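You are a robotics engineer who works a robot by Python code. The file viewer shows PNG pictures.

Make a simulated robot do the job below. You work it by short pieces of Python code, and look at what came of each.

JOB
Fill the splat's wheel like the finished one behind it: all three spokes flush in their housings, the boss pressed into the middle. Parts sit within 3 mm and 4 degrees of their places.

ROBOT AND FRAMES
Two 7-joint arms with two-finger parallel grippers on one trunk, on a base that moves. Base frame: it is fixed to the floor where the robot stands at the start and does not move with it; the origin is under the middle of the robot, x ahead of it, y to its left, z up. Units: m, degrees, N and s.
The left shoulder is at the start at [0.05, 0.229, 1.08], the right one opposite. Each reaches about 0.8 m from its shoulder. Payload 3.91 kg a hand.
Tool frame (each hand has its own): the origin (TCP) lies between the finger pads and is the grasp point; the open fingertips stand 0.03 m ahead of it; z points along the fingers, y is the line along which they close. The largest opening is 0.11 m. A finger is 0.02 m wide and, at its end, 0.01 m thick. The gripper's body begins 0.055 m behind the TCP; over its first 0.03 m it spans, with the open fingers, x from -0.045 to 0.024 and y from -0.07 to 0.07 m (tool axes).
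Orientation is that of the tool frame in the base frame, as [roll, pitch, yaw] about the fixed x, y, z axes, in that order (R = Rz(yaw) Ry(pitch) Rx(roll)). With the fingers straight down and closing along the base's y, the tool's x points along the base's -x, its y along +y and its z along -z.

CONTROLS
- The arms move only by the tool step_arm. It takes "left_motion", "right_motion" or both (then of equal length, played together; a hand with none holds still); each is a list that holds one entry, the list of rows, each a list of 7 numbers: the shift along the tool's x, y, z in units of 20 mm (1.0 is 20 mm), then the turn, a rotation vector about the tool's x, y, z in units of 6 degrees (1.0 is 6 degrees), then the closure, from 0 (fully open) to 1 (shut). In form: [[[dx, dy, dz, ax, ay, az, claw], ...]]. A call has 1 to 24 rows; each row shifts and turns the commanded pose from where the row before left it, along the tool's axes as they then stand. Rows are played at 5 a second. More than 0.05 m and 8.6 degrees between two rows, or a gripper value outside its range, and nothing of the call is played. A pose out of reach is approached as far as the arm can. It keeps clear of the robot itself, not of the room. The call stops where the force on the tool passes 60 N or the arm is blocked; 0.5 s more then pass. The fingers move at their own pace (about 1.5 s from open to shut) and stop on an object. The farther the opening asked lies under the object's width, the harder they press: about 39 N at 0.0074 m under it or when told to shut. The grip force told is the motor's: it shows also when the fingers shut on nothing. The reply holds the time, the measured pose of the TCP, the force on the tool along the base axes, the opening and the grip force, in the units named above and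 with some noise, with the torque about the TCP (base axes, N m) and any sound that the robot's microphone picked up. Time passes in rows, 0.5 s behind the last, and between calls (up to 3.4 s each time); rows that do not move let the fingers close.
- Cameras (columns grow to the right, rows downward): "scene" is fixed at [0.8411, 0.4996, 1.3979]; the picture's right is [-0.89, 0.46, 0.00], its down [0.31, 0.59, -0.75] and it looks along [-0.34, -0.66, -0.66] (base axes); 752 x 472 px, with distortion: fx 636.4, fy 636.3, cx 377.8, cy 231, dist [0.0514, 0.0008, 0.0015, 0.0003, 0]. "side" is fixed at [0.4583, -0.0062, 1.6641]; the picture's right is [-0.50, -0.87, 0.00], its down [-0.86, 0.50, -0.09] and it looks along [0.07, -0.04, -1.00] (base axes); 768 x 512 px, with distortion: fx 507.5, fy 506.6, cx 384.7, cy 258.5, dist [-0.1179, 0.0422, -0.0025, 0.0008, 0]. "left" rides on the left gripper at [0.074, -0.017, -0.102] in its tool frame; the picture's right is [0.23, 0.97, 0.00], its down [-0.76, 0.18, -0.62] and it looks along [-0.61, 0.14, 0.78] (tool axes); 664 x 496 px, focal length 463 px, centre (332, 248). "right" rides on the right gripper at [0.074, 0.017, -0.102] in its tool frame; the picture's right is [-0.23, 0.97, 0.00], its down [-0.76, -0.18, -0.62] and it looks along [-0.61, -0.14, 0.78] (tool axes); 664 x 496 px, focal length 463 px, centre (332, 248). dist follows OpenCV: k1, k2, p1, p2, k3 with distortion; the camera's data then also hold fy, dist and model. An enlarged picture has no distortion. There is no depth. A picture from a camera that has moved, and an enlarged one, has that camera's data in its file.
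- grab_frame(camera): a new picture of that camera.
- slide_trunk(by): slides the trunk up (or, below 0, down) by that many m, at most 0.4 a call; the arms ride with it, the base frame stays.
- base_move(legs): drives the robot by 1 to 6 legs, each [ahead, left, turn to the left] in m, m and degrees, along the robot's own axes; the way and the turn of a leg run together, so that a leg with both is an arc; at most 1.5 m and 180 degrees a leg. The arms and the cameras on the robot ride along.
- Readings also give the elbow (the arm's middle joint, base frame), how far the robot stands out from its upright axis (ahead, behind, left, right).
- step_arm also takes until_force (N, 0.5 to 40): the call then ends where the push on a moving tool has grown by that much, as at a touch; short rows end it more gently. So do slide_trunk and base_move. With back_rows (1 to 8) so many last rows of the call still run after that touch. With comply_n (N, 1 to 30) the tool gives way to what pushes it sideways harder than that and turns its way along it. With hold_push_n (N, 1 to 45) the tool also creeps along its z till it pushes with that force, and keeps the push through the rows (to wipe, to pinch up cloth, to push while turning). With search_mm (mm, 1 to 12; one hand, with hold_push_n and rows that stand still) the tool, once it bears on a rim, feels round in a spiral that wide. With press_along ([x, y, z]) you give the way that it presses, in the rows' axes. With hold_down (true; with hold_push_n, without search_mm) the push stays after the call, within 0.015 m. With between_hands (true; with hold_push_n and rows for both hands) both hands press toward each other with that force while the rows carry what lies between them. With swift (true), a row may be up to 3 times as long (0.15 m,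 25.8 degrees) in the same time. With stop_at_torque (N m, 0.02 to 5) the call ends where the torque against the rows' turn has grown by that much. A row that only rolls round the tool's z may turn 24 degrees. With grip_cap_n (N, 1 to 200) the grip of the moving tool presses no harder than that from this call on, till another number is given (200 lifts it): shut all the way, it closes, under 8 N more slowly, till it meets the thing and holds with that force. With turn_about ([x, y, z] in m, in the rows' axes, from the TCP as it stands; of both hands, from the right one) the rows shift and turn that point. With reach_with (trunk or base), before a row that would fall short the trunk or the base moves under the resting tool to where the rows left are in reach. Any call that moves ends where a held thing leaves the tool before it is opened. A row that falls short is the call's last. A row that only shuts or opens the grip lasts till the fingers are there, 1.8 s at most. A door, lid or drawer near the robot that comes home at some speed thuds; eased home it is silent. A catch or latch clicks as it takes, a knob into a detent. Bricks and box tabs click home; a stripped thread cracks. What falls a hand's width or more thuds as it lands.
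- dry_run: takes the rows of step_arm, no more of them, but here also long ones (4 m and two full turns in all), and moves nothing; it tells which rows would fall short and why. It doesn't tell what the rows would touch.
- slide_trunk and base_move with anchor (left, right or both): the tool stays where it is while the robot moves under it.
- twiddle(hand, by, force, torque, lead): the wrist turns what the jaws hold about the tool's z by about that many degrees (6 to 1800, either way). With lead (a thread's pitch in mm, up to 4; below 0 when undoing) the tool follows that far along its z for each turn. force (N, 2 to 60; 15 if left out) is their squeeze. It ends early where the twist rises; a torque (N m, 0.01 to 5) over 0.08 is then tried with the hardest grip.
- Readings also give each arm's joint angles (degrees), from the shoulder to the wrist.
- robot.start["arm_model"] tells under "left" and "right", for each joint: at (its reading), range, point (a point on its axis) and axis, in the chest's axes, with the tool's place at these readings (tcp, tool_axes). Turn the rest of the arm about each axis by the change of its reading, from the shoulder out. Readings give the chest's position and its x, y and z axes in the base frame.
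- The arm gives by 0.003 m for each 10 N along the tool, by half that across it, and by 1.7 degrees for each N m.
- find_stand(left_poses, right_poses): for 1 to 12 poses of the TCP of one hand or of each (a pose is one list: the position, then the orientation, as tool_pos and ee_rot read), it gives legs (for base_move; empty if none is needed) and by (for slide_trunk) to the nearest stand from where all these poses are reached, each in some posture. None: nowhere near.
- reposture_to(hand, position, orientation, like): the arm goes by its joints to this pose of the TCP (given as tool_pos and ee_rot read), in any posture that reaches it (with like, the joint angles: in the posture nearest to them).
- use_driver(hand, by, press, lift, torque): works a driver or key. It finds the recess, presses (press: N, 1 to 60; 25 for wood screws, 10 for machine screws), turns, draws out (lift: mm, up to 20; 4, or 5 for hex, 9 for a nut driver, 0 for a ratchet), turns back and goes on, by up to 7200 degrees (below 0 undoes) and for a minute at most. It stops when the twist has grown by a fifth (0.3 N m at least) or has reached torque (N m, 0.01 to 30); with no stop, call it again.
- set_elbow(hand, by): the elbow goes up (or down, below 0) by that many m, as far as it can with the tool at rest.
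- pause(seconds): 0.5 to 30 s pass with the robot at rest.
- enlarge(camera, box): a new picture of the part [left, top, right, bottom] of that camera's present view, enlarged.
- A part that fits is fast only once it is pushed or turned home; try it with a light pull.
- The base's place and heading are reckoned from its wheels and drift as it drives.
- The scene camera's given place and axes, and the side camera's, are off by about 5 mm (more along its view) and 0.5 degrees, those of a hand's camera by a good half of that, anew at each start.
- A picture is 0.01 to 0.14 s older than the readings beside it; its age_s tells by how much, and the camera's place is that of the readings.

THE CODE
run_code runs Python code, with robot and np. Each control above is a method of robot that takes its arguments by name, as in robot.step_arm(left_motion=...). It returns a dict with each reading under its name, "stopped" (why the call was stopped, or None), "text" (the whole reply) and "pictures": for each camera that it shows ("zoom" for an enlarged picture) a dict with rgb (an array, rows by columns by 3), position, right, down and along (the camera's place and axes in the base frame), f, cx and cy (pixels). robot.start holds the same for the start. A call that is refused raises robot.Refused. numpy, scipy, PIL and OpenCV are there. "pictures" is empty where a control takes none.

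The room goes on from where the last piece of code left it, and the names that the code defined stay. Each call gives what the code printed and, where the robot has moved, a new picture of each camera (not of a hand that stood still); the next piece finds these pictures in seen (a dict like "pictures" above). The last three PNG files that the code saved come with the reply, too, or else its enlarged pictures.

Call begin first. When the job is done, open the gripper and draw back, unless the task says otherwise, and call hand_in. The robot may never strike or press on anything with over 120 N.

Request:
begin()

```text
The code runs in /workdir/runs/start0.
clock: 0.0
left_tool_pos: [0.5275, 0.2224, 0.9818]
left_ee_rot: [-179.9, -0.1, -179.9]
left_ft_force: [-0.2, -0.6, -0.2]
left_ft_torque: [0.0, 0.01, 0.05]
left_width: 0.11
left_finger_force: 0.0
left_joint angles: [86.5, 37.2, -67.4, 82.1, 84.2, -109.9, 43.3]
left_elbow: [0.3062, 0.4008, 1.0723]
right_tool_pos: [0.3199, -0.1474, 0.9708]
right_ee_rot: [179.9, 0.0, 180.0]
right_ft_force: [0.4, 0.0, -0.5]
right_ft_torque: [0.0, -0.01, -0.03]
right_width: 0.11
right_finger_force: 0.1
right_joint angles: [95.5, 46.4, -78.4, 130.2, -76.9, 99.3, -94.7]
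right_elbow: [0.2749, -0.4389, 1.1063]
trunk travel left (down, up): [-0.3, 0.203]
robot x, y, heading: [0.0009, -0.0042, 0.0]
stands out: [0.576, 0.295, 0.474, 0.504]
chest position: [-0.0003, 0.0, 1.0805]
chest axes: [[1.0, 0.0, 0.0], [0.0, 1.0, 0.0], [0.0, 0.0, 1.0]]
at 0 s; pictures: scene, right, left, side
```

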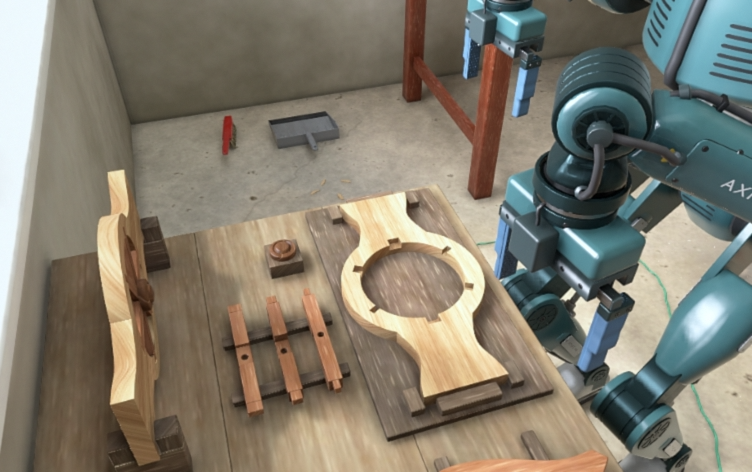

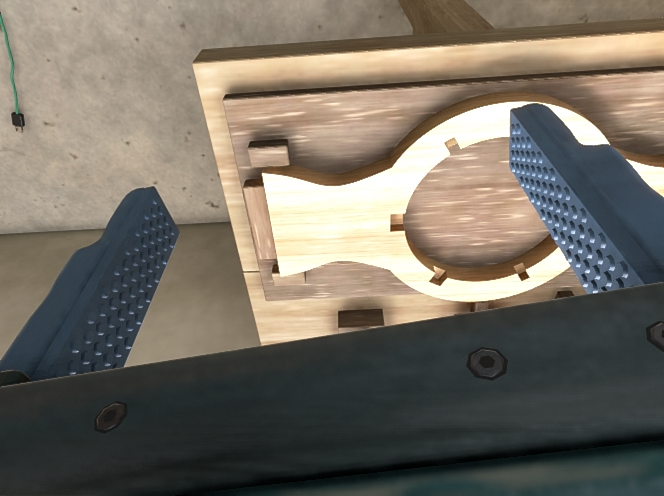

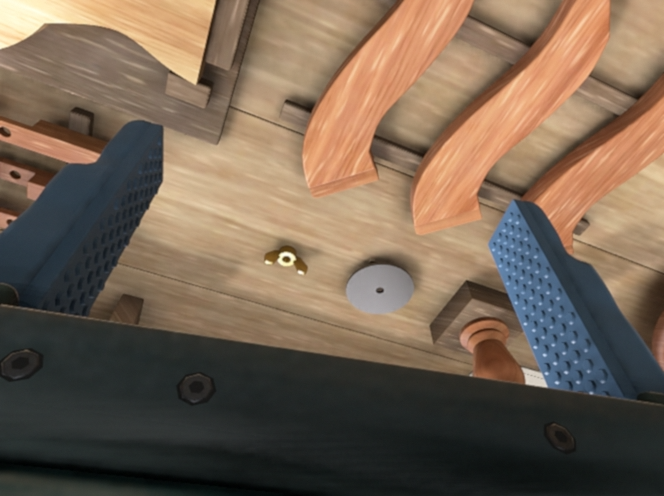

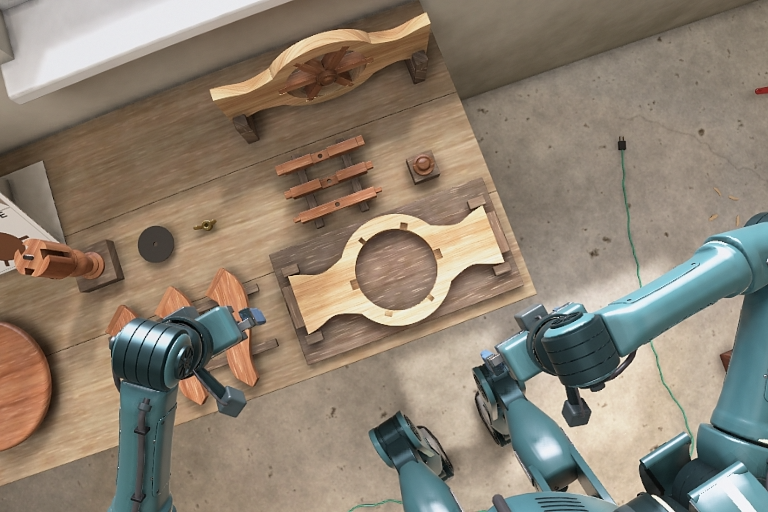

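```python
print(robot.start.keys())
for k,v in robot.start['pictures'].items():
    print(k,{a:b for a,b in v.items() if a!='rgb'})
print(robot.start['arm_model'])
r1=robot.enlarge(camera='side',box=[265,120,395,230])
r2=robot.enlarge(camera='side',box=[335,205,465,330])
r3=robot.enlarge(camera='side',box=[255,15,395,120])
```

```text
dict_keys(['stopped', 'text', 'clock', 'left_tool_pos', 'left_ee_rot', 'left_ft_force', 'left_ft_torque', 'left_width', 'left_finger_force', 'left_joint angles', 'left_elbow', 'right_tool_pos', 'right_ee_rot', 'right_ft_force', 'right_ft_torque', 'right_width', 'right_finger_force', 'right_joint angles', 'right_elbow', 'trunk travel left (down, up)', 'robot x, y, heading', 'stands out', 'chest position', 'chest axes', 'pictures', 'arm_model'])
scene {'position': array([0.8411, 0.4996, 1.3979]), 'right': array([-0.8884,  0.4591,  0.    ]), 'down': array([ 0.3052,  0.5906, -0.7471]), 'along': array([-0.3429, -0.6637, -0.6648]), 'f': 636.4, 'cx': 377.8, 'cy': 231.0, 'fy': 636.3, 'dist': array([0.0514, 0.0008, 0.0015, 0.0003, 0.    ]), 'model': 'radial', 'age_s': 0.078}
right {'position': array([ 0.2464, -0.1288,  1.0711]), 'right': array([ 2.267e-01,  9.739e-01, -1.000e-04]), 'down': array([ 0.7625, -0.1774,  0.6222]), 'along': array([ 0.606 , -0.1411, -0.7829]), 'f': 462.6, 'cx': 332.0, 'cy': 248.0, 'age_s': 0.026}
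left {'position': array([0.453 , 0.2055, 1.0869]), 'right': array([-2.296e-01,  9.733e-01,  1.000e-04]), 'down': array([0.7613, 0.1795, 0.623 ]), 'along': array([ 0.6064,  0.1431, -0.7822]), 'f': 462.6, 'cx': 332.0, 'cy': 248.0, 'age_s': 0.022}
side {'position': array([ 0.4583, -0.0062,  1.6641]), 'right': array([-0.4986, -0.8669,  0.    ]), 'down': array([-0.8637,  0.4968, -0.0852]), 'along': array([ 0.0739, -0.0425, -0.9964]), 'f': 507.5, 'cx': 384.7, 'cy': 258.5, 'fy': 506.6, 'dist': array([-0.1179,  0.0422, -0.0025,  0.0008,  0.    ]), 'model': 'radial', 'age_s': 0.106}
{'left': {'at': [86.52, 37.22, -67.37, 82.08, 84.15, -109.88, 43.34], 'range': [[-66.0, 170.0], [-23.0, 147.0], [-147.0, 147.0], [2.0, 144.0], [-164.0, 164.0], [-115.0, 115.0], [-172.0, 172.0]], 'point': [[0.05, 0.1646, 0.0], [0.05, 0.229, 0.0], [0.1239, 0.2853, -0.0045], [0.308, 0.4018, -0.008], [0.3879, 0.354, 0.0227], [0.5276, 0.2225, 0.0921], [0.5276, 0.2224, 0.0371]], 'axis': [[0.0, -1.0, 0.0], [0.0608, 0.0, 0.9982], [-0.7948, -0.6049, 0.0484], [0.1762, -0.3063, -0.9355], [-0.6847, 0.6446, -0.3401], [-0.6855, -0.728, 0.0004], [0.0003, 0.0002, 1.0]], 'slides': [False, False, False, False, False, False, False], 'tcp': [0.5275, 0.2224, -0.0979], 'tool_axes': [[-1.0, -0.0011, 0.0003], [-0.0011, 1.0, -0.0002], [-0.0003, -0.0002, -1.0]]}, 'right': {'at': [95.49, 46.42, -78.38, 130.24, -76.89, 99.34, -94.71], 'range': [[-66.0, 170.0], [-23.0, 147.0], [-147.0, 147.0], [2.0, 144.0], [-164.0, 164.0], [-115.0, 115.0], [-172.0, 172.0]], 'point': [[0.05, -0.1646, 0.0], [0.05, -0.229, 0.0], [0.1138, -0.2964, 0.0061], [0.2765, -0.4401, 0.0258], [0.3036, -0.348, 0.0459], [0.3202, -0.1474, 0.079], [0.3202, -0.1474, 0.024]], 'axis': [[0.0, -1.0, 0.0], [0.0957, 0.0, -0.9954], [0.6862, -0.7244, 0.066], [-0.239, -0.1389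, 0.961], [0.0811, 0.9834, 0.1623], [-0.9966, 0.0822, 0.0], [0.0, 0.0, -1.0]], 'slides': [False, False, False, False, False, False, False], 'tcp': [0.3202, -0.1474, -0.111], 'tool_axes': [[-1.0, 0.0001, 0.0], [0.0001, 1.0, 0.0], [0.0, 0.0, -1.0]]}}
at 0 s; pictures: 002_zoom.png, 003_zoom.png, 004_zoom.png
```

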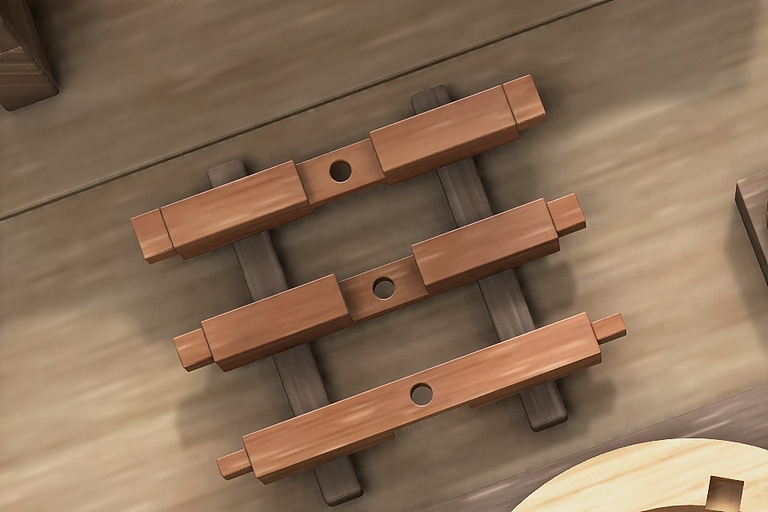

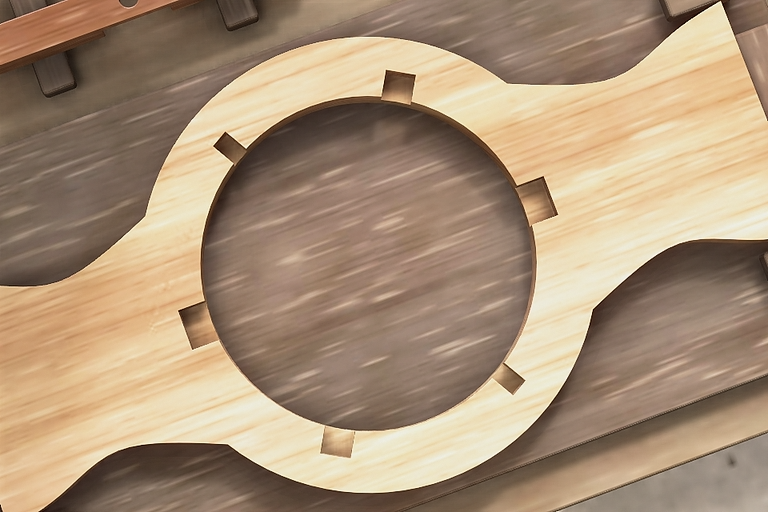

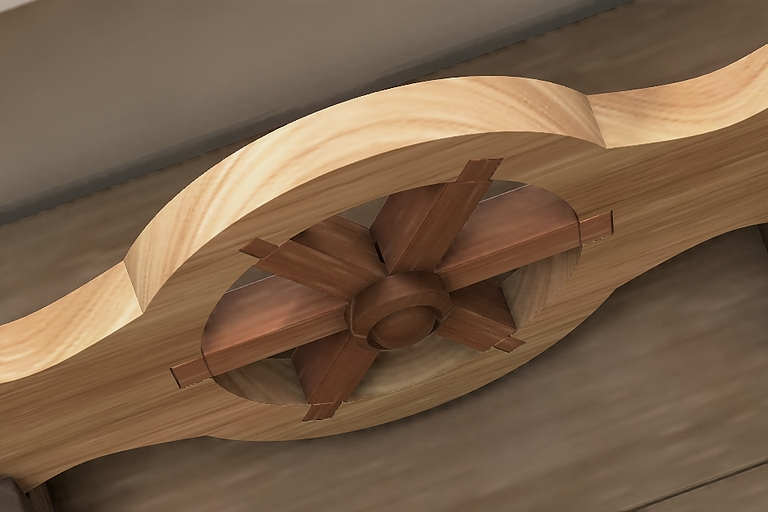

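```python
r4=robot.enlarge(camera='scene',box=[215,280,365,425])
r5=robot.enlarge(camera='scene',box=[245,225,325,290])
r6=robot.enlarge(camera='scene',box=[335,220,495,345])
```

```text
at 0 s; pictures: 005_zoom.png, 006_zoom.png, 007_zoom.png
```

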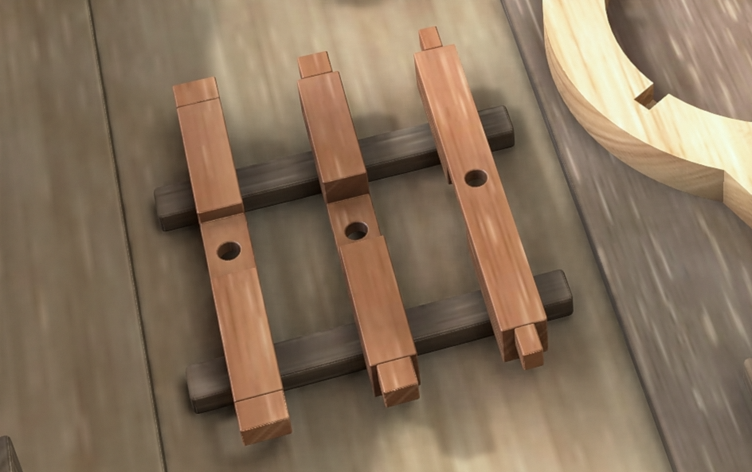

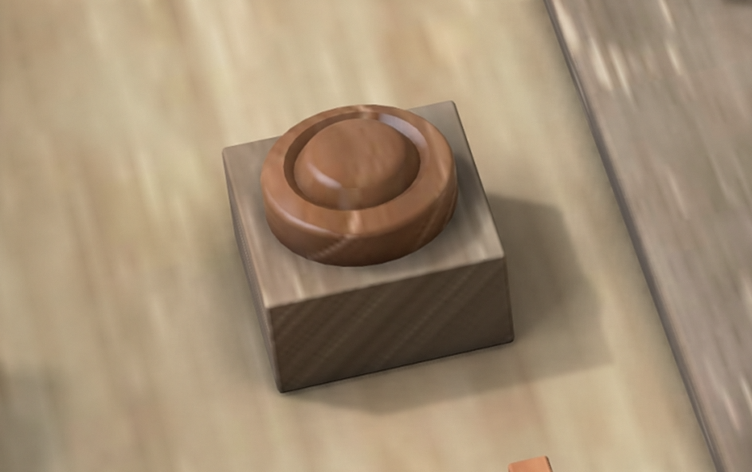

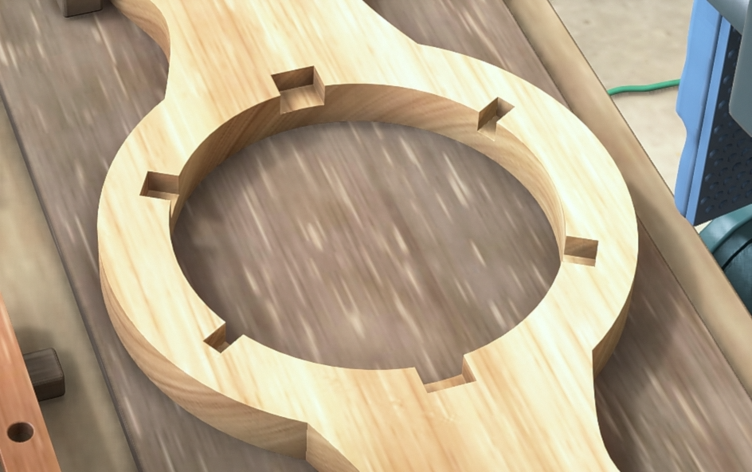

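```python
import cv2, os
from PIL import Image
from scipy.spatial.transform import Rotation as Rot
np.set_printoptions(precision=4,suppress=True,linewidth=150)
def ray(p,u,v):
    fx=p['f']; fy=p.get('fy',fx)
    if 'dist' in p and p['dist'] is not None:
        K=np.array([[fx,0,p['cx']],[0,fy,p['cy']],[0,0,1.]])
        x,y=cv2.undistortPoints(np.array([[[u,v]]],float),K,np.array(p['dist'],float))[0,0]
    else:
        x=(u-p['cx'])/fx;y=(v-p['cy'])/fy
    d=np.array(p['along'])+x*np.array(p['right'])+y*np.array(p['down'])
    return np.array(p['position'],float),d/np.linalg.norm(d)
def tri(obs):
    A=np.zeros((3,3));b=np.zeros(3);rs=[]
    for p,u,v in obs:
        o,d=ray(p,u,v);M=np.eye(3)-np.outer(d,d);A+=M;b+=M@o;rs.append((o,M))
    X=np.linalg.solve(A,b)
    return X,[round(float(np.linalg.norm(M@(X-o)))*1000,2) for o,M in rs]
def onz(p,u,v,z):
    o,d=ray(p,u,v);return o+d*(z-o[2])/d[2]
def proj(p,X):
    X=np.atleast_2d(X)-np.array(p['position'])
    c=np.stack([X@np.array(p['right']),X@np.array(p['down']),X@np.array(p['along'])],1)
    x=c[:,0]/c[:,2];y=c[:,1]/c[:,2]
    if 'dist' in p and p['dist'] is not None:
        k1,k2,p1,p2,k3=p['dist'];r2=x*x+y*y;s=1+k1*r2+k2*r2**2+k3*r2**3
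        x,y=x*s+2*p1*x*y+p2*(r2+2*x*x),y*s+p1*(r2+2*y*y)+2*p2*x*y
    return np.stack([p['cx']+p['f']*x,p['cy']+p.get('fy',p['f'])*y],1)
Z=lambda r:r['pictures']['zoom']
print({a:b for a,b in Z(r1).items() if a!='rgb'})
for n,a,b in [('A hole',(340,171),(229,250)),('B hole',(384,288),(356,230)),('C hole',(421,394),(476,177)),
  ('A c1',(131,219),(241,432)),('A c2',(530,74),(173,85)),('B c1',(173,339),(385,393)),('B c2',(576,193),(299,55)),('C c1',(217,459),(521,356)),('C c2',(621,313),(419,29))]:
    print(n,tri([(Z(r1),*a),(Z(r4),*b)]))
for n,a,b in [('w1',(543,177),(271,74)),('w2',(557,214),(314,66)),('w3',(178,311),(427,392)),('w4',(192,349),(475,382)),('m1',(386,70),(139,194)),('m2',(416,74),(148,171)),('m3',(321,453),(594,266)),('m4',(350,457),(599,239))]:
    print(n,tri([(Z(r2),*a),(Z(r6),*b)]))
r7=robot.enlarge(camera='scene',box=[228,325,340,375])
r8=robot.enlarge(camera='side',box=[395,145,455,190])
r9=robot.enlarge(camera='scene',box=[85,190,200,400])
```

```text
{'position': array([ 0.4583, -0.0062,  1.6641]), 'right': array([-0.4986, -0.8669,  0.    ]), 'down': array([-0.8637,  0.4968, -0.0852]), 'along': array([ 0.0739, -0.0425, -0.9964]), 'f': 2320.5, 'cx': 637.9, 'cy': 642.5, 'age_s': 0.106}
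A hole (array([ 0.7597, -0.0369,  0.721 ]), [0.5, 0.5])
B hole (array([ 0.7095, -0.0287,  0.7136]), [0.54, 0.54])
C hole (array([ 0.6594, -0.0197,  0.729 ]), [0.78, 0.78])
A c1 (array([0.7831, 0.048 , 0.7259]), [0.85, 0.85])
A c2 (array([ 0.7539, -0.1248,  0.7289]), [0.33, 0.33])
B c1 (array([0.7302, 0.0573, 0.7269]), [1.0, 1.0])
B c2 (array([ 0.7005, -0.1162,  0.7295]), [0.59, 0.59])
C c1 (array([0.678 , 0.0657, 0.7265]), [0.76, 0.76])
C c2 (array([ 0.6481, -0.1074,  0.7285]), [0.48, 0.48])
w1 (array([ 0.4934, -0.1427,  0.7303]), [0.39, 0.39])
w2 (array([ 0.4754, -0.1395,  0.7299]), [0.74, 0.74])
w3 (array([0.5229, 0.0315, 0.7295]), [0.79, 0.79])
w4 (array([0.5047, 0.0346, 0.7285]), [0.94, 0.94])
m1 (array([ 0.5715, -0.1054,  0.73  ]), [0.45, 0.45])
m2 (array([ 0.5628, -0.1162,  0.7292]), [0.85, 0.85])
m3 (array([0.4352, 0.0073, 0.7294]), [0.85, 0.85])
m4 (array([ 0.4269, -0.0028,  0.7307]), [1.29, 1.29])
at 0 s; pictures: 008_zoom.png, 009_zoom.png, 010_zoom.png
```

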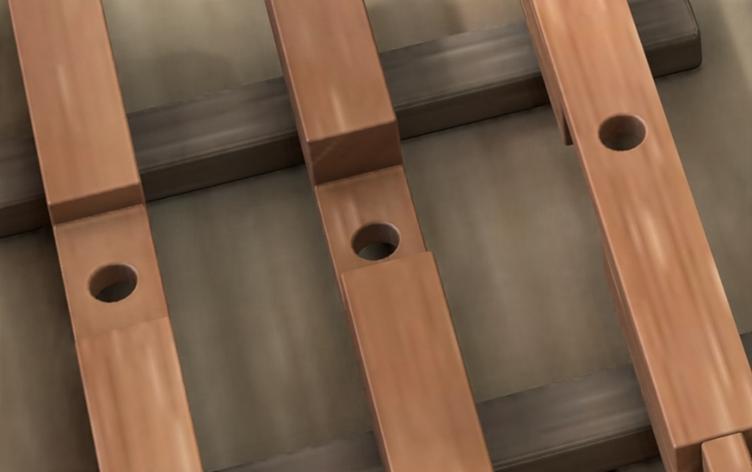

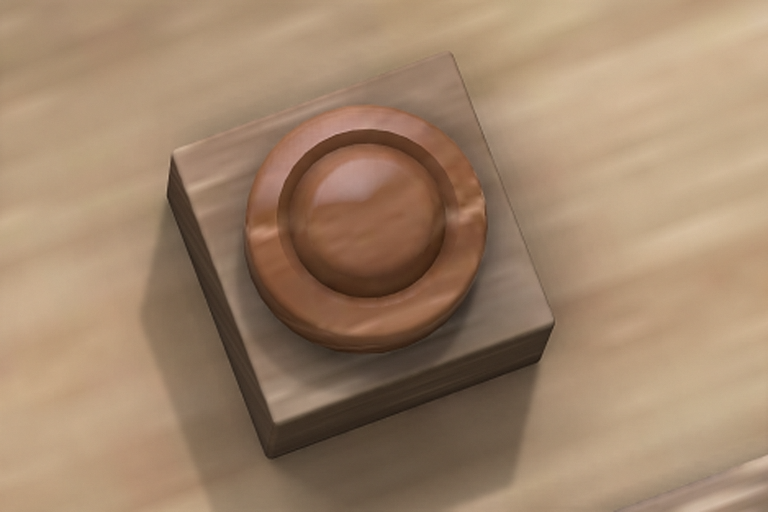

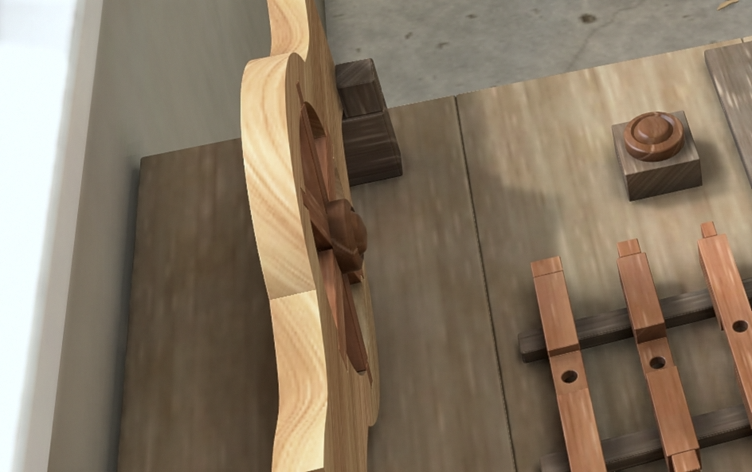

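```python
S=robot.start['pictures']
print('table corner',tri([(S['side'],535,293),(S['scene'],437,185)]))
print('board corner',tri([(S['side'],523,285),(S['scene'],425,189)]),tri([(S['side'],309,365),(S['scene'],553,390)]))
print('edge',onz(S['side'],0,485,0.69),onz(S['side'],300,378,0.69))
print('boss top',tri([(Z(r8),367,218),(Z(r5),357,155)]),'block',tri([(Z(r8),275,421),(Z(r5),502,256)]),tri([(Z(r8),172,153),(Z(r5),268,308)]),tri([(Z(r8),270,458),(Z(r5),513,342)]))
def pose(p,hx):  # fingers down, tool x heading hx
    return list(map(float,p))+[180.,0.,float((hx+180)%360-180)]
print(Rot.from_euler('xyz',pose([0,0,0],180)[3:],degrees=True).as_matrix())
for hx in (260.3,80.3):
    P=[pose([0.76,-0.08,0.735],hx),pose([0.76,-0.037,0.82],hx),pose([0.5,-0.054,0.735],hx),pose([0.5,-0.054,0.82],hx+60),pose([0.5,-0.054,0.82],hx-60),pose([0.63,-0.2,0.75],hx)]
    try:
        r=robot.find_stand(right_poses=P);print(hx,r['text'])
    except Exception as e: print(e)
a=robot.enlarge(camera='side',box=[330,280,680,512])
b=robot.enlarge(camera='scene',box=[440,180,752,472])
```

```text
table corner (array([ 0.3271, -0.2643,  0.6955]), [0.93, 0.93])
board corner (array([ 0.3561, -0.2516,  0.7048]), [2.65, 2.65]) (array([0.4248, 0.1781, 0.7024]), [1.2, 1.2])
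edge [0.5177 0.849  0.69  ] [0.4122 0.207  0.69  ]
boss top (array([ 0.6447, -0.1974,  0.7354]), [0.26, 0.26]) block (array([ 0.625 , -0.1692,  0.7215]), [0.48, 0.48]) (array([ 0.6736, -0.1774,  0.7211]), [0.36, 0.36]) (array([ 0.6244, -0.1697,  0.6952]), [0.48, 0.48])
[[-1. -0. -0.]
 [-0.  1.  0.]
 [ 0.  0. -1.]]
260.3 legs: [[0.075, -0.075, 0.0], [0.0, 0.0, 60.0]]
by: 0.0
80.3 legs: [[0.075, -0.075, 0.0], [0.0, 0.0, 60.0]]
by: 0.0
at 0 s; pictures: scene, side, 013_zoom.png, 014_zoom.png
```

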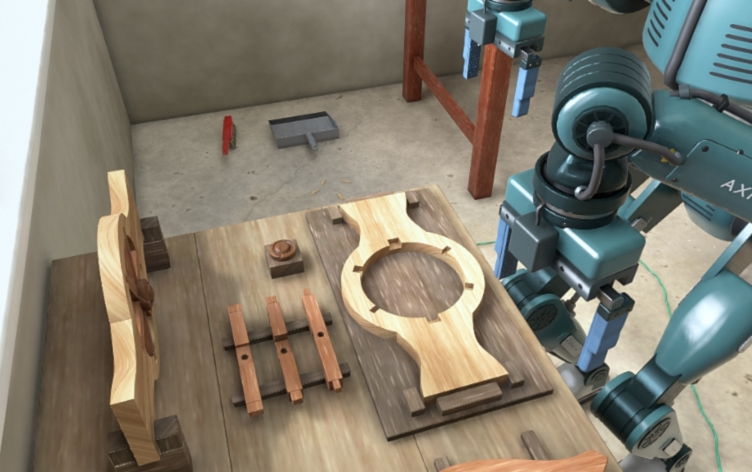

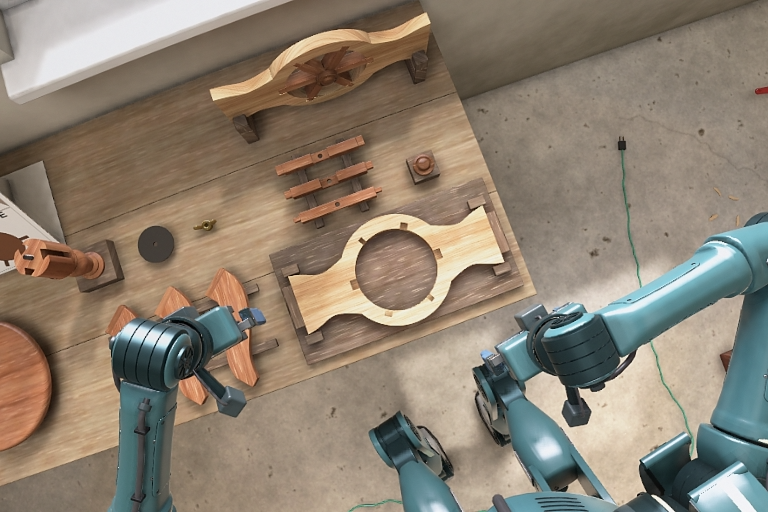

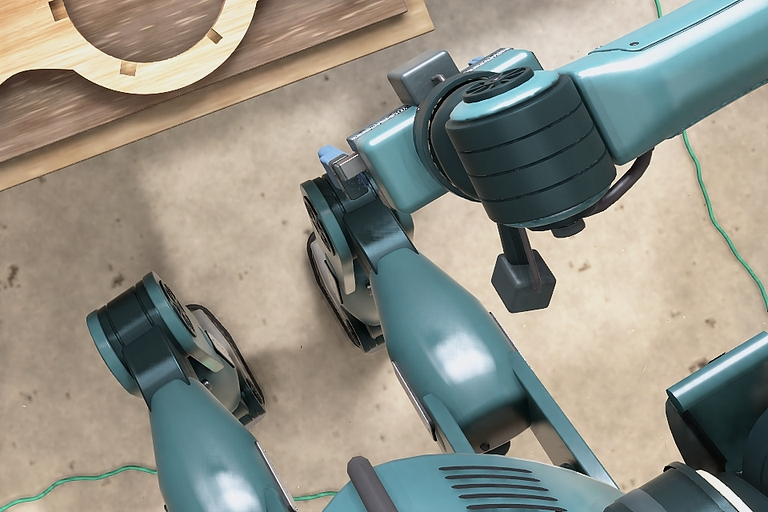

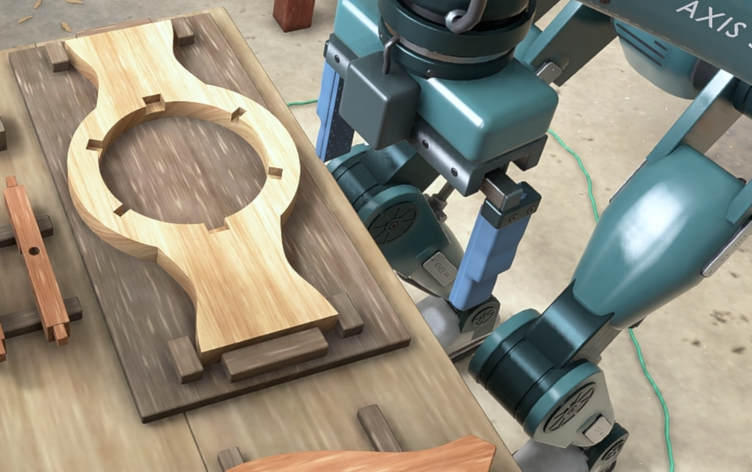

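```python
print('left knee',tri([(Z(a),175,310),(Z(b),558,420)]))
print('knee front on z',[onz(Z(a),120,292,z) for z in (0.3,0.4,0.45)],[onz(Z(a),330,170,z) for z in (0.3,0.4,0.45)])
print('table leg',[onz(S['right'],u,v,z) for u,v in ((413,36),(493,30),(400,0),(462,0)) for z in (0.65,0.5,0.3,0.0)])
print('chest front',[onz(Z(a),470,455,z) for z in (0.9,1.0,1.1)])
c=robot.enlarge(camera='right',box=[170,0,560,200])
AM=robot.start['arm_model']
def fk(hand,q,chest=np.zeros(3),full=False):
    m=AM[hand];R=np.eye(3);t=np.zeros(3);pts=[]
    for i in range(7):
        ax=np.array(m['axis'][i]);ax/=np.linalg.norm(ax);p=np.array(m['point'][i])
        pts.append(R@p+t+chest)
        Ri=Rot.from_rotvec(ax*np.radians(q[i]-m['at'][i])).as_matrix()
        t=R@(p-Ri@p)+t;R=R@Ri
    Rt=R@np.array(m['tool_axes']).T;P=R@np.array(m['tcp'])+t+chest
    return (P,Rt,pts) if full else (P,Rt)
from scipy.optimize import least_squares
def Rof(e): return Rot.from_euler('xyz',e,degrees=True).as_matrix()
def ik(hand,P,R,chest,q0):
    rg=np.array(AM[hand]['range'])
    q0=np.clip(q0,rg[:,0]+1,rg[:,1]-1)
    def f(q):
        p,r=fk(hand,q,chest)
        return np.r_[(p-P)*100,Rot.from_matrix(r@R.T).as_rotvec()*30,(q-q0)*0.0005]
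    s=least_squares(f,q0,bounds=(rg[:,0],rg[:,1]))
    return s.x,np.linalg.norm(s.fun[:6])
q0=np.array(AM['right']['at'])
for bx,by in ((0.15,0.1),(0.18,0.1),(0.2,0.1)):
  for dz in (0,-0.05):
    print('base',bx,by,dz)
    ch=np.array([bx,by,1.08+dz])
    for nm,p,hx in (('A',[0.753,-0.08,0.742],260.3),('A',[0.767,0.007,0.742],80.3),('W',[0.5,-0.054,0.742],180),('W',[0.5,-0.054,0.85],260)):
        P=pose(p,hx);q,e=ik('right',np.array(P[:3]),Rof(P[3:]),ch,q0);print(nm,hx,q.round(0),round(e,2))
```

```text
left knee (array([0.0985, 0.1279, 0.2616]), [31.52, 31.52])
knee front on z [array([0.1844, 0.1512, 0.3   ]), array([0.2045, 0.1397, 0.4   ]), array([0.2145, 0.1339, 0.45  ])] [array([ 0.1826, -0.1613,  0.3   ]), array([ 0.2028, -0.1499,  0.4   ]), array([ 0.2129, -0.1443,  0.45  ])]
table leg [array([ 0.3632, -0.0851,  0.65  ]), array([ 0.4048, -0.0696,  0.5   ]), array([ 0.4603, -0.0489,  0.3   ]), array([ 0.5435, -0.0178,  0.    ]), array([ 0.3738, -0.0187,  0.65  ]), array([0.4192, 0.0206, 0.5   ]), array([0.4797, 0.0729, 0.3   ]), array([0.5704, 0.1513, 0.    ]), array([ 0.3334, -0.0922,  0.65  ]), array([ 0.3643, -0.0791,  0.5   ]), array([ 0.4056, -0.0617,  0.3   ]), array([ 0.4676, -0.0356,  0.    ]), array([ 0.3448, -0.0429,  0.65  ]), array([ 0.3799, -0.0123,  0.5   ]), array([0.4266, 0.0285, 0.3   ]), array([0.4967, 0.0896, 0.    ])]
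chest front [array([ 0.0834, -0.0768,  0.9   ]), array([ 0.1325, -0.0676,  1.    ]), array([ 0.1815, -0.0583,  1.1   ])]
base 0.15 0.1 0
A 260.3 [ 104.   16. -147.   89.  -99.   34. -172.] 12.97
A 80.3 [ 76.   1. -93.  28. -94.  76. -52.] 0.0
W 180 [  72.   45.  -99.  119. -113.   78. -102.] 0.0
W 260 [ 114.   38. -126.  129.  -90.   63. -172.] 2.19
base 0.15 0.1 -0.05
A 260.3 [ 110.   17. -147.   93.  -96.   36. -172.] 13.67
A 80.3 [ 81.   5. -92.  37. -94.  81. -48.] 0.0
W 180 [  76.   47.  -95.  123. -106.   83. -102.] 0.0
W 260 [  92.   45.  -90.  130.  -90.   92. -172.] 2.76
base 0.18 0.1 0
A 260.3 [ 105.   17. -147.   93.  -99.   35. -172.] 11.46
A 80.3 [ 76.  10. -92.  48. -97.  77. -41.] 0.0
W 180 [  70.   47. -100.  125. -116.   79.  -98.] 0.0
W 260 [ 114.   40. -125.  133.  -90.   64. -172.] 0.75
base 0.18 0.1 -0.05
A 260.3 [ 112.   18. -147.   98.  -96.   37. -172.] 12.2
A 80.3 [ 80.  12. -91.  54. -96.  82. -39.] 0.0
W 180 [  75.   48.  -96.  129. -108.   83.  -97.] 0.0
W 260 [  86.   47.  -84.  134.  -90.   95. -172.] 1.21
base 0.2 0.1 0
A 260.3 [ 105.   18. -147.   95.  -99.   36. -172.] 10.46
A 80.3 [ 75.  14. -92.  57. -99.  78. -36.] 0.0
W 180 [  69.   48. -101.  129. -118.   79.  -95.] 0.0
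W 260 [  95.   48. -105.  136.  -96.   80. -172.] 0.0
base 0.2 0.1 -0.05
A 260.3 [ 112.   19. -147.  100.  -95.   38. -172.] 11.23
A 80.3 [ 80.  16. -91.  62. -97.  82. -34.] 0.0
W 180 [  75.   49.  -96.  133. -110.   84.  -94.] 0.0
W 260 [  83.   49.  -80.  137.  -90.   97. -172.] 0.19
at 0 s; pictures: 016_zoom.png
```

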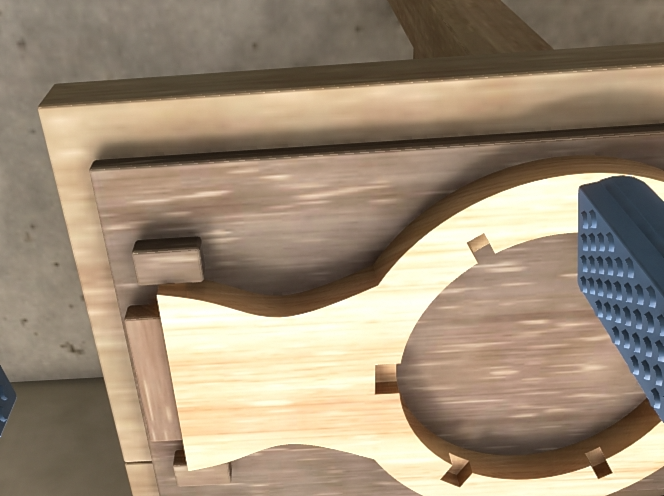

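```python
ST={'r':robot.start}
def upd(r):
    ST['r']=r;return r
def cur(h='right'):
    r=ST['r'];return np.array(r[h+'_tool_pos'],float),Rof(r[h+'_ee_rot'])
def Rz(d): return Rot.from_euler('z',d,degrees=True).as_matrix()
def Rdown(hx): return Rof([180,0,hx])
def rows_to(P0,R0,P1,R1,g,step=0.025,ang=6.0,n=None):
    rv=Rot.from_matrix(R0.T@R1).as_rotvec()
    if n is None: n=max(1,int(np.ceil(max(np.linalg.norm(P1-P0)/step,np.degrees(np.linalg.norm(rv))/ang)-1e-9)))
    rows=[];R=R0.copy();d=(P1-P0)/n;dR=Rot.from_rotvec(rv/n).as_matrix()
    for i in range(n):
        rows.append([*map(float,R.T@d/0.02),*map(float,np.degrees(rv/n)/6),float(g)]);R=R@dR
    return rows
G={'left':0.0,'right':0.0}
def brief(r,h='right'):
    print('t',r['clock'],'pos',r[h+'_tool_pos'],'rot',r[h+'_ee_rot'],'F',r[h+'_ft_force'],'T',r[h+'_ft_torque'],'w',r[h+'_width'],'gf',r[h+'_finger_force'],'q',np.round(r[h+'_joint angles']),'stop',r['stopped'])
def play(rows,h='right',quiet=False,**kw):
    for i in range(0,len(rows),24):
        r=upd(robot.step_arm(**{h+'_motion':[rows[i:i+24]]},**kw))
        if r['stopped']: break
    G[h]=rows[-1][6]
    if not quiet or r['stopped']: brief(r,h)
    return r
def go(P=None,R=None,g=None,h='right',step=0.025,ang=6.0,still=0,quiet=False,**kw):
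    P0,R0=cur(h)
    P=P0 if P is None else np.array(P,float);R=R0 if R is None else R
    g=G[h] if g is None else g
    rows=rows_to(P0,R0,P,R,g,step,ang)+[[0,0,0,0,0,0,g]]*still
    return play(rows,h,quiet,**kw)
P0,R0=cur()
rows=rows_to(P0,R0,np.array([0.25,-0.40,0.90]),Rdown(215),0)
print(robot.dry_run(right_motion=[rows])['text'])
r=go([0.25,-0.40,0.90],Rdown(215));print(r['text'])
```

```text
right hand would fall short: row 10, 11 (row 10: joint 7 at its end (1 is at the shoulder); short by 0.009 m and 1.0 degrees; another posture of the arm reaches the last pose; with reach_with the robot looks for a place from which the rows are in reach)
t 2.5 pos [0.2595, -0.3686, 0.9082] rot [179.9, 0.2, -149.6] F [-0.3, 0.6, 0.4] T [0.0, 0.01, 0.02] w 0.11 gf 0.0 q [  84.  101.  -79.  139.  -86.   92. -173.] stop None
clock: 2.5
left_tool_pos: [0.5276, 0.2225, 0.9822]
left_ee_rot: [-179.9, -0.1, -179.9]
left_ft_force: [0.3, -0.1, -0.3]
left_ft_torque: [0.0, -0.01, -0.01]
left_width: 0.11
left_finger_force: 0.0
left_joint angles: [86.9, 37.1, -67.3, 81.9, 84.3, -110.2, 43.3]
left_elbow: [0.308, 0.401, 1.0709]
right_tool_pos: [0.2595, -0.3686, 0.9082]
right_ee_rot: [179.9, 0.2, -149.6]
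right_ft_force: [-0.3, 0.6, 0.4]
right_ft_torque: [0.0, 0.01, 0.02]
right_width: 0.11
right_finger_force: 0.0
right_joint angles: [83.5, 101.2, -79.0, 138.8, -85.7, 91.9, -172.8]
right_elbow: [0.0107, -0.5387, 1.0867]
right hand out of reach, approached as far as the arm can: row 10 (row 10: joint 7 at its end (1 is at the shoulder); short by 0.01 m and 1.0 degrees)
right joints allow a turn about the tool's z of: [340.0, 0.0]
trunk travel left (down, up): [-0.3, 0.203]
robot x, y, heading: [0.0009, -0.0042, 0.0]
stands out: [0.576, 0.295, 0.474, 0.6]
chest position: [0.0007, 0.0007, 1.0781]
chest axes: [[1.0, 0.0, 0.0001], [0.0, 1.0, -0.0001], [-0.0001, 0.0001, 1.0]]
at 2 s; pictures: scene, right, side
```

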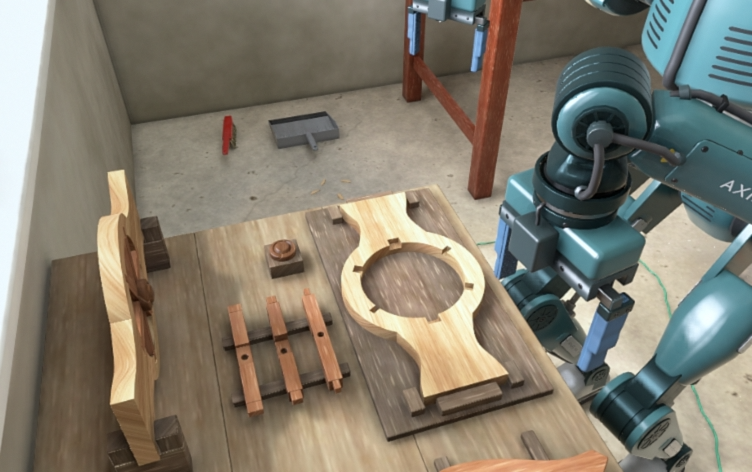

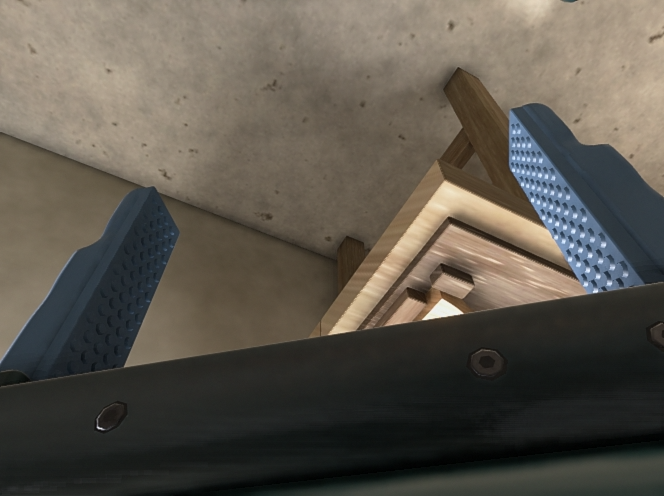

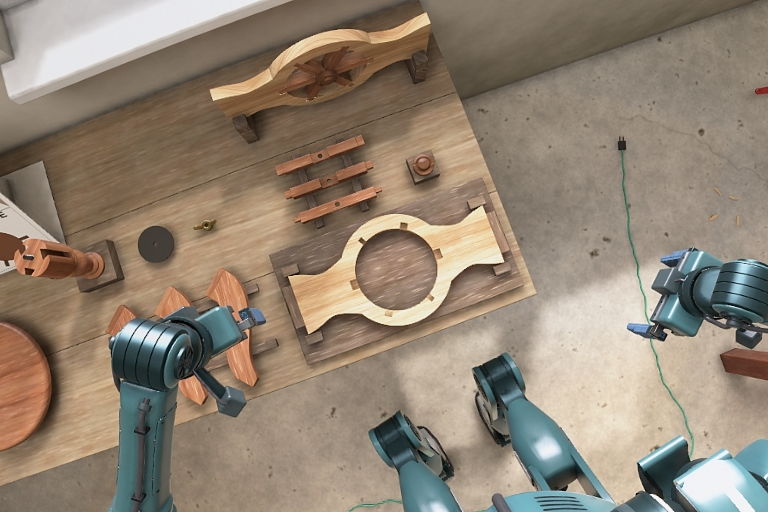

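```python
pr=seen['right']
print('foot',[onz(pr,u,v,0) for u,v in ((459,67),(444,90),(476,78))],'rear',onz(pr,347,236,0))
print('red post',onz(S['scene'],480,197,0),onz(S['scene'],412,100,0))
print('red top',[onz(seen['side'],722,356,z) for z in (0,0.5,0.8)])
d=robot.enlarge(camera='right',box=[300,40,620,300])
# plane through left edge of the leg in both views
def plane(p,a,b):
    o,d1=ray(p,*a);_,d2=ray(p,*b);n=np.cross(d1,d2);n/=np.linalg.norm(n);return n,n@o
n1,c1=plane(pr,(476,78),(512,125));n2,c2=plane(S['right'],(462,0),(493,30))
for z in (0,0.1,0.2,0.3,0.4,0.5):
    print(z,np.linalg.solve(np.array([n1,n2,[0,0,1]]),[c1,c2,z]))
```

```text
foot [array([ 0.4062, -0.0378,  0.    ]), array([ 0.4606, -0.0464,  0.    ]), array([0.4162, 0.0081, 0.    ])] rear [ 0.9061 -0.122   0.    ]
red post [-0.2811 -0.891   0.    ] [-0.3984 -1.58    0.    ]
red top [array([-0.2824, -0.9051,  0.    ]), array([-0.0598, -0.635 ,  0.5   ]), array([ 0.0737, -0.4729,  0.8   ])]
0 [0.4303 0.0341 0.    ]
0.1 [0.4273 0.0307 0.1   ]
0.2 [0.4243 0.0274 0.2   ]
0.3 [0.4214 0.0241 0.3   ]
0.4 [0.4184 0.0207 0.4   ]
0.5 [0.4154 0.0174 0.5   ]
at 2 s; pictures: 020_zoom.png
```

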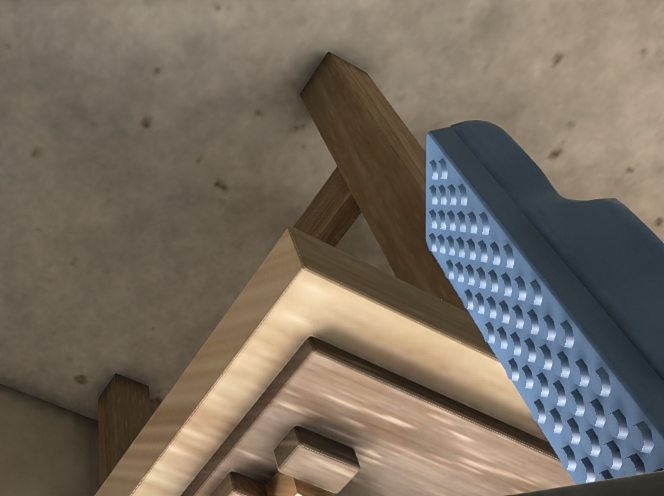

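```python
r=go([0.33,-0.22,0.96],Rdown(140))
P0,R0=cur('left')
rows=rows_to(P0,R0,np.array([0.33,0.33,1.0]),R0,0)
print(robot.dry_run(left_motion=[rows])['text'])
r=go([0.33,0.33,1.0],h='left')
r=upd(robot.base_move(legs=[[0.17,0,0]]));print(r['text'])
```

```text
t 5.4 pos [0.3274, -0.2199, 0.96] rot [-179.7, 0.1, 140.0] F [1.4, 0.0, -0.1] T [0.02, 0.0, 0.0] w 0.11 gf 0.1 q [ 94.  61. -79. 132. -79. 100. -69.] stop None
every row is in reach
t 7.7 pos [0.3289, 0.3295, 0.9989] rot [-179.9, 0.0, 180.0] F [0.4, 0.6, -0.1] T [0.02, 0.05, -0.01] w 0.11 gf 0.1 q [  91.   79.  -68.  126.  104. -108.   49.] stop None
clock: 13.3
left_tool_pos: [0.4379, 0.3321, 0.9987]
left_ee_rot: [-179.9, -0.1, -179.8]
left_ft_force: [-0.5, 0.5, 0.7]
left_ft_torque: [0.02, 0.01, -0.03]
left_width: 0.11
left_finger_force: 0.0
left_joint angles: [90.8, 79.0, -68.4, 125.2, 103.5, -108.1, 48.5]
left_elbow: [0.2333, 0.5314, 1.0924]
right_tool_pos: [0.4364, -0.2177, 0.9584]
right_ee_rot: [-179.7, 0.1, 140.4]
right_ft_force: [-0.3, 0.4, -0.1]
right_ft_torque: [-0.05, 0.0, -0.04]
right_width: 0.11
right_finger_force: 0.0
right_joint angles: [92.9, 61.3, -78.4, 131.7, -79.4, 99.9, -68.8]
right_elbow: [0.3251, -0.4911, 1.0936]
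trunk travel left (down, up): [-0.303, 0.2]
robot x, y, heading: [0.1059, 0.0037, 0.5]
stands out: [0.382, 0.295, 0.595, 0.553]
chest position: [0.1093, 0.0006, 1.083]
chest axes: [[1.0, 0.0032, 0.0], [-0.0032, 1.0, 0.0], [0.0, 0.0, 1.0]]
stops so far: 1
stopped in leg 1: the robot was blocked (the scanner: something stands in the base's way); the commanded pose is now the measured one
at 13 s; pictures: scene, right, left, side
```

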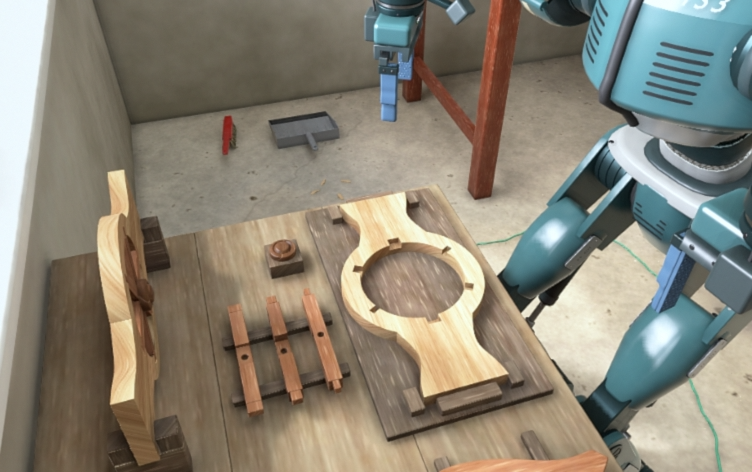

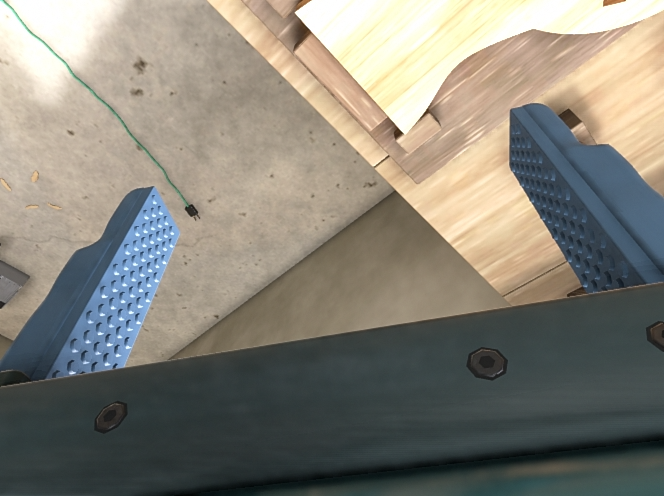

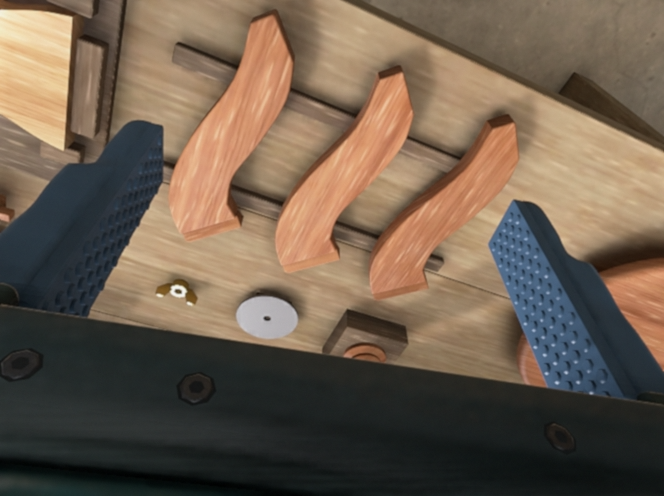

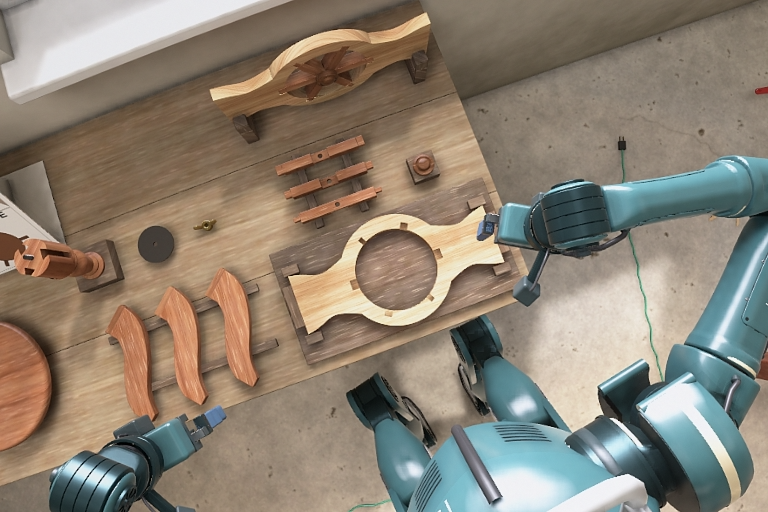

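```python
r=upd(robot.base_move(legs=[[-0.025,0,0],[0,0,30]]));print(r['text'])
```

```text
clock: 15.7
left_tool_pos: [0.2069, 0.4511, 0.9987]
left_ee_rot: [179.9, 0.0, -150.2]
left_ft_force: [0.3, -0.3, -0.1]
left_ft_torque: [-0.01, 0.04, 0.01]
left_width: 0.11
left_finger_force: 0.1
left_joint angles: [90.8, 79.0, -68.4, 125.2, 103.5, -108.0, 48.5]
left_elbow: [-0.0687, 0.5236, 1.0909]
right_tool_pos: [0.4778, -0.026, 0.9606]
right_ee_rot: [-179.7, 0.2, 170.2]
right_ft_force: [0.1, -0.4, 0.5]
right_ft_torque: [-0.02, 0.0, -0.02]
right_width: 0.11
right_finger_force: 0.0
right_joint angles: [93.0, 61.3, -78.4, 131.7, -79.4, 99.9, -68.8]
right_elbow: [0.5139, -0.3176, 1.0958]
trunk travel left (down, up): [-0.303, 0.2]
robot x, y, heading: [0.0859, 0.0021, 29.9]
stands out: [0.383, 0.295, 0.595, 0.553]
chest position: [0.0857, 0.0011, 1.0829]
chest axes: [[0.8673, 0.4977, -0.0003], [-0.4977, 0.8673, 0.0001], [0.0003, 0.0001, 1.0]]
stops so far: 1
at 16 s; pictures: scene, right, left, side
```

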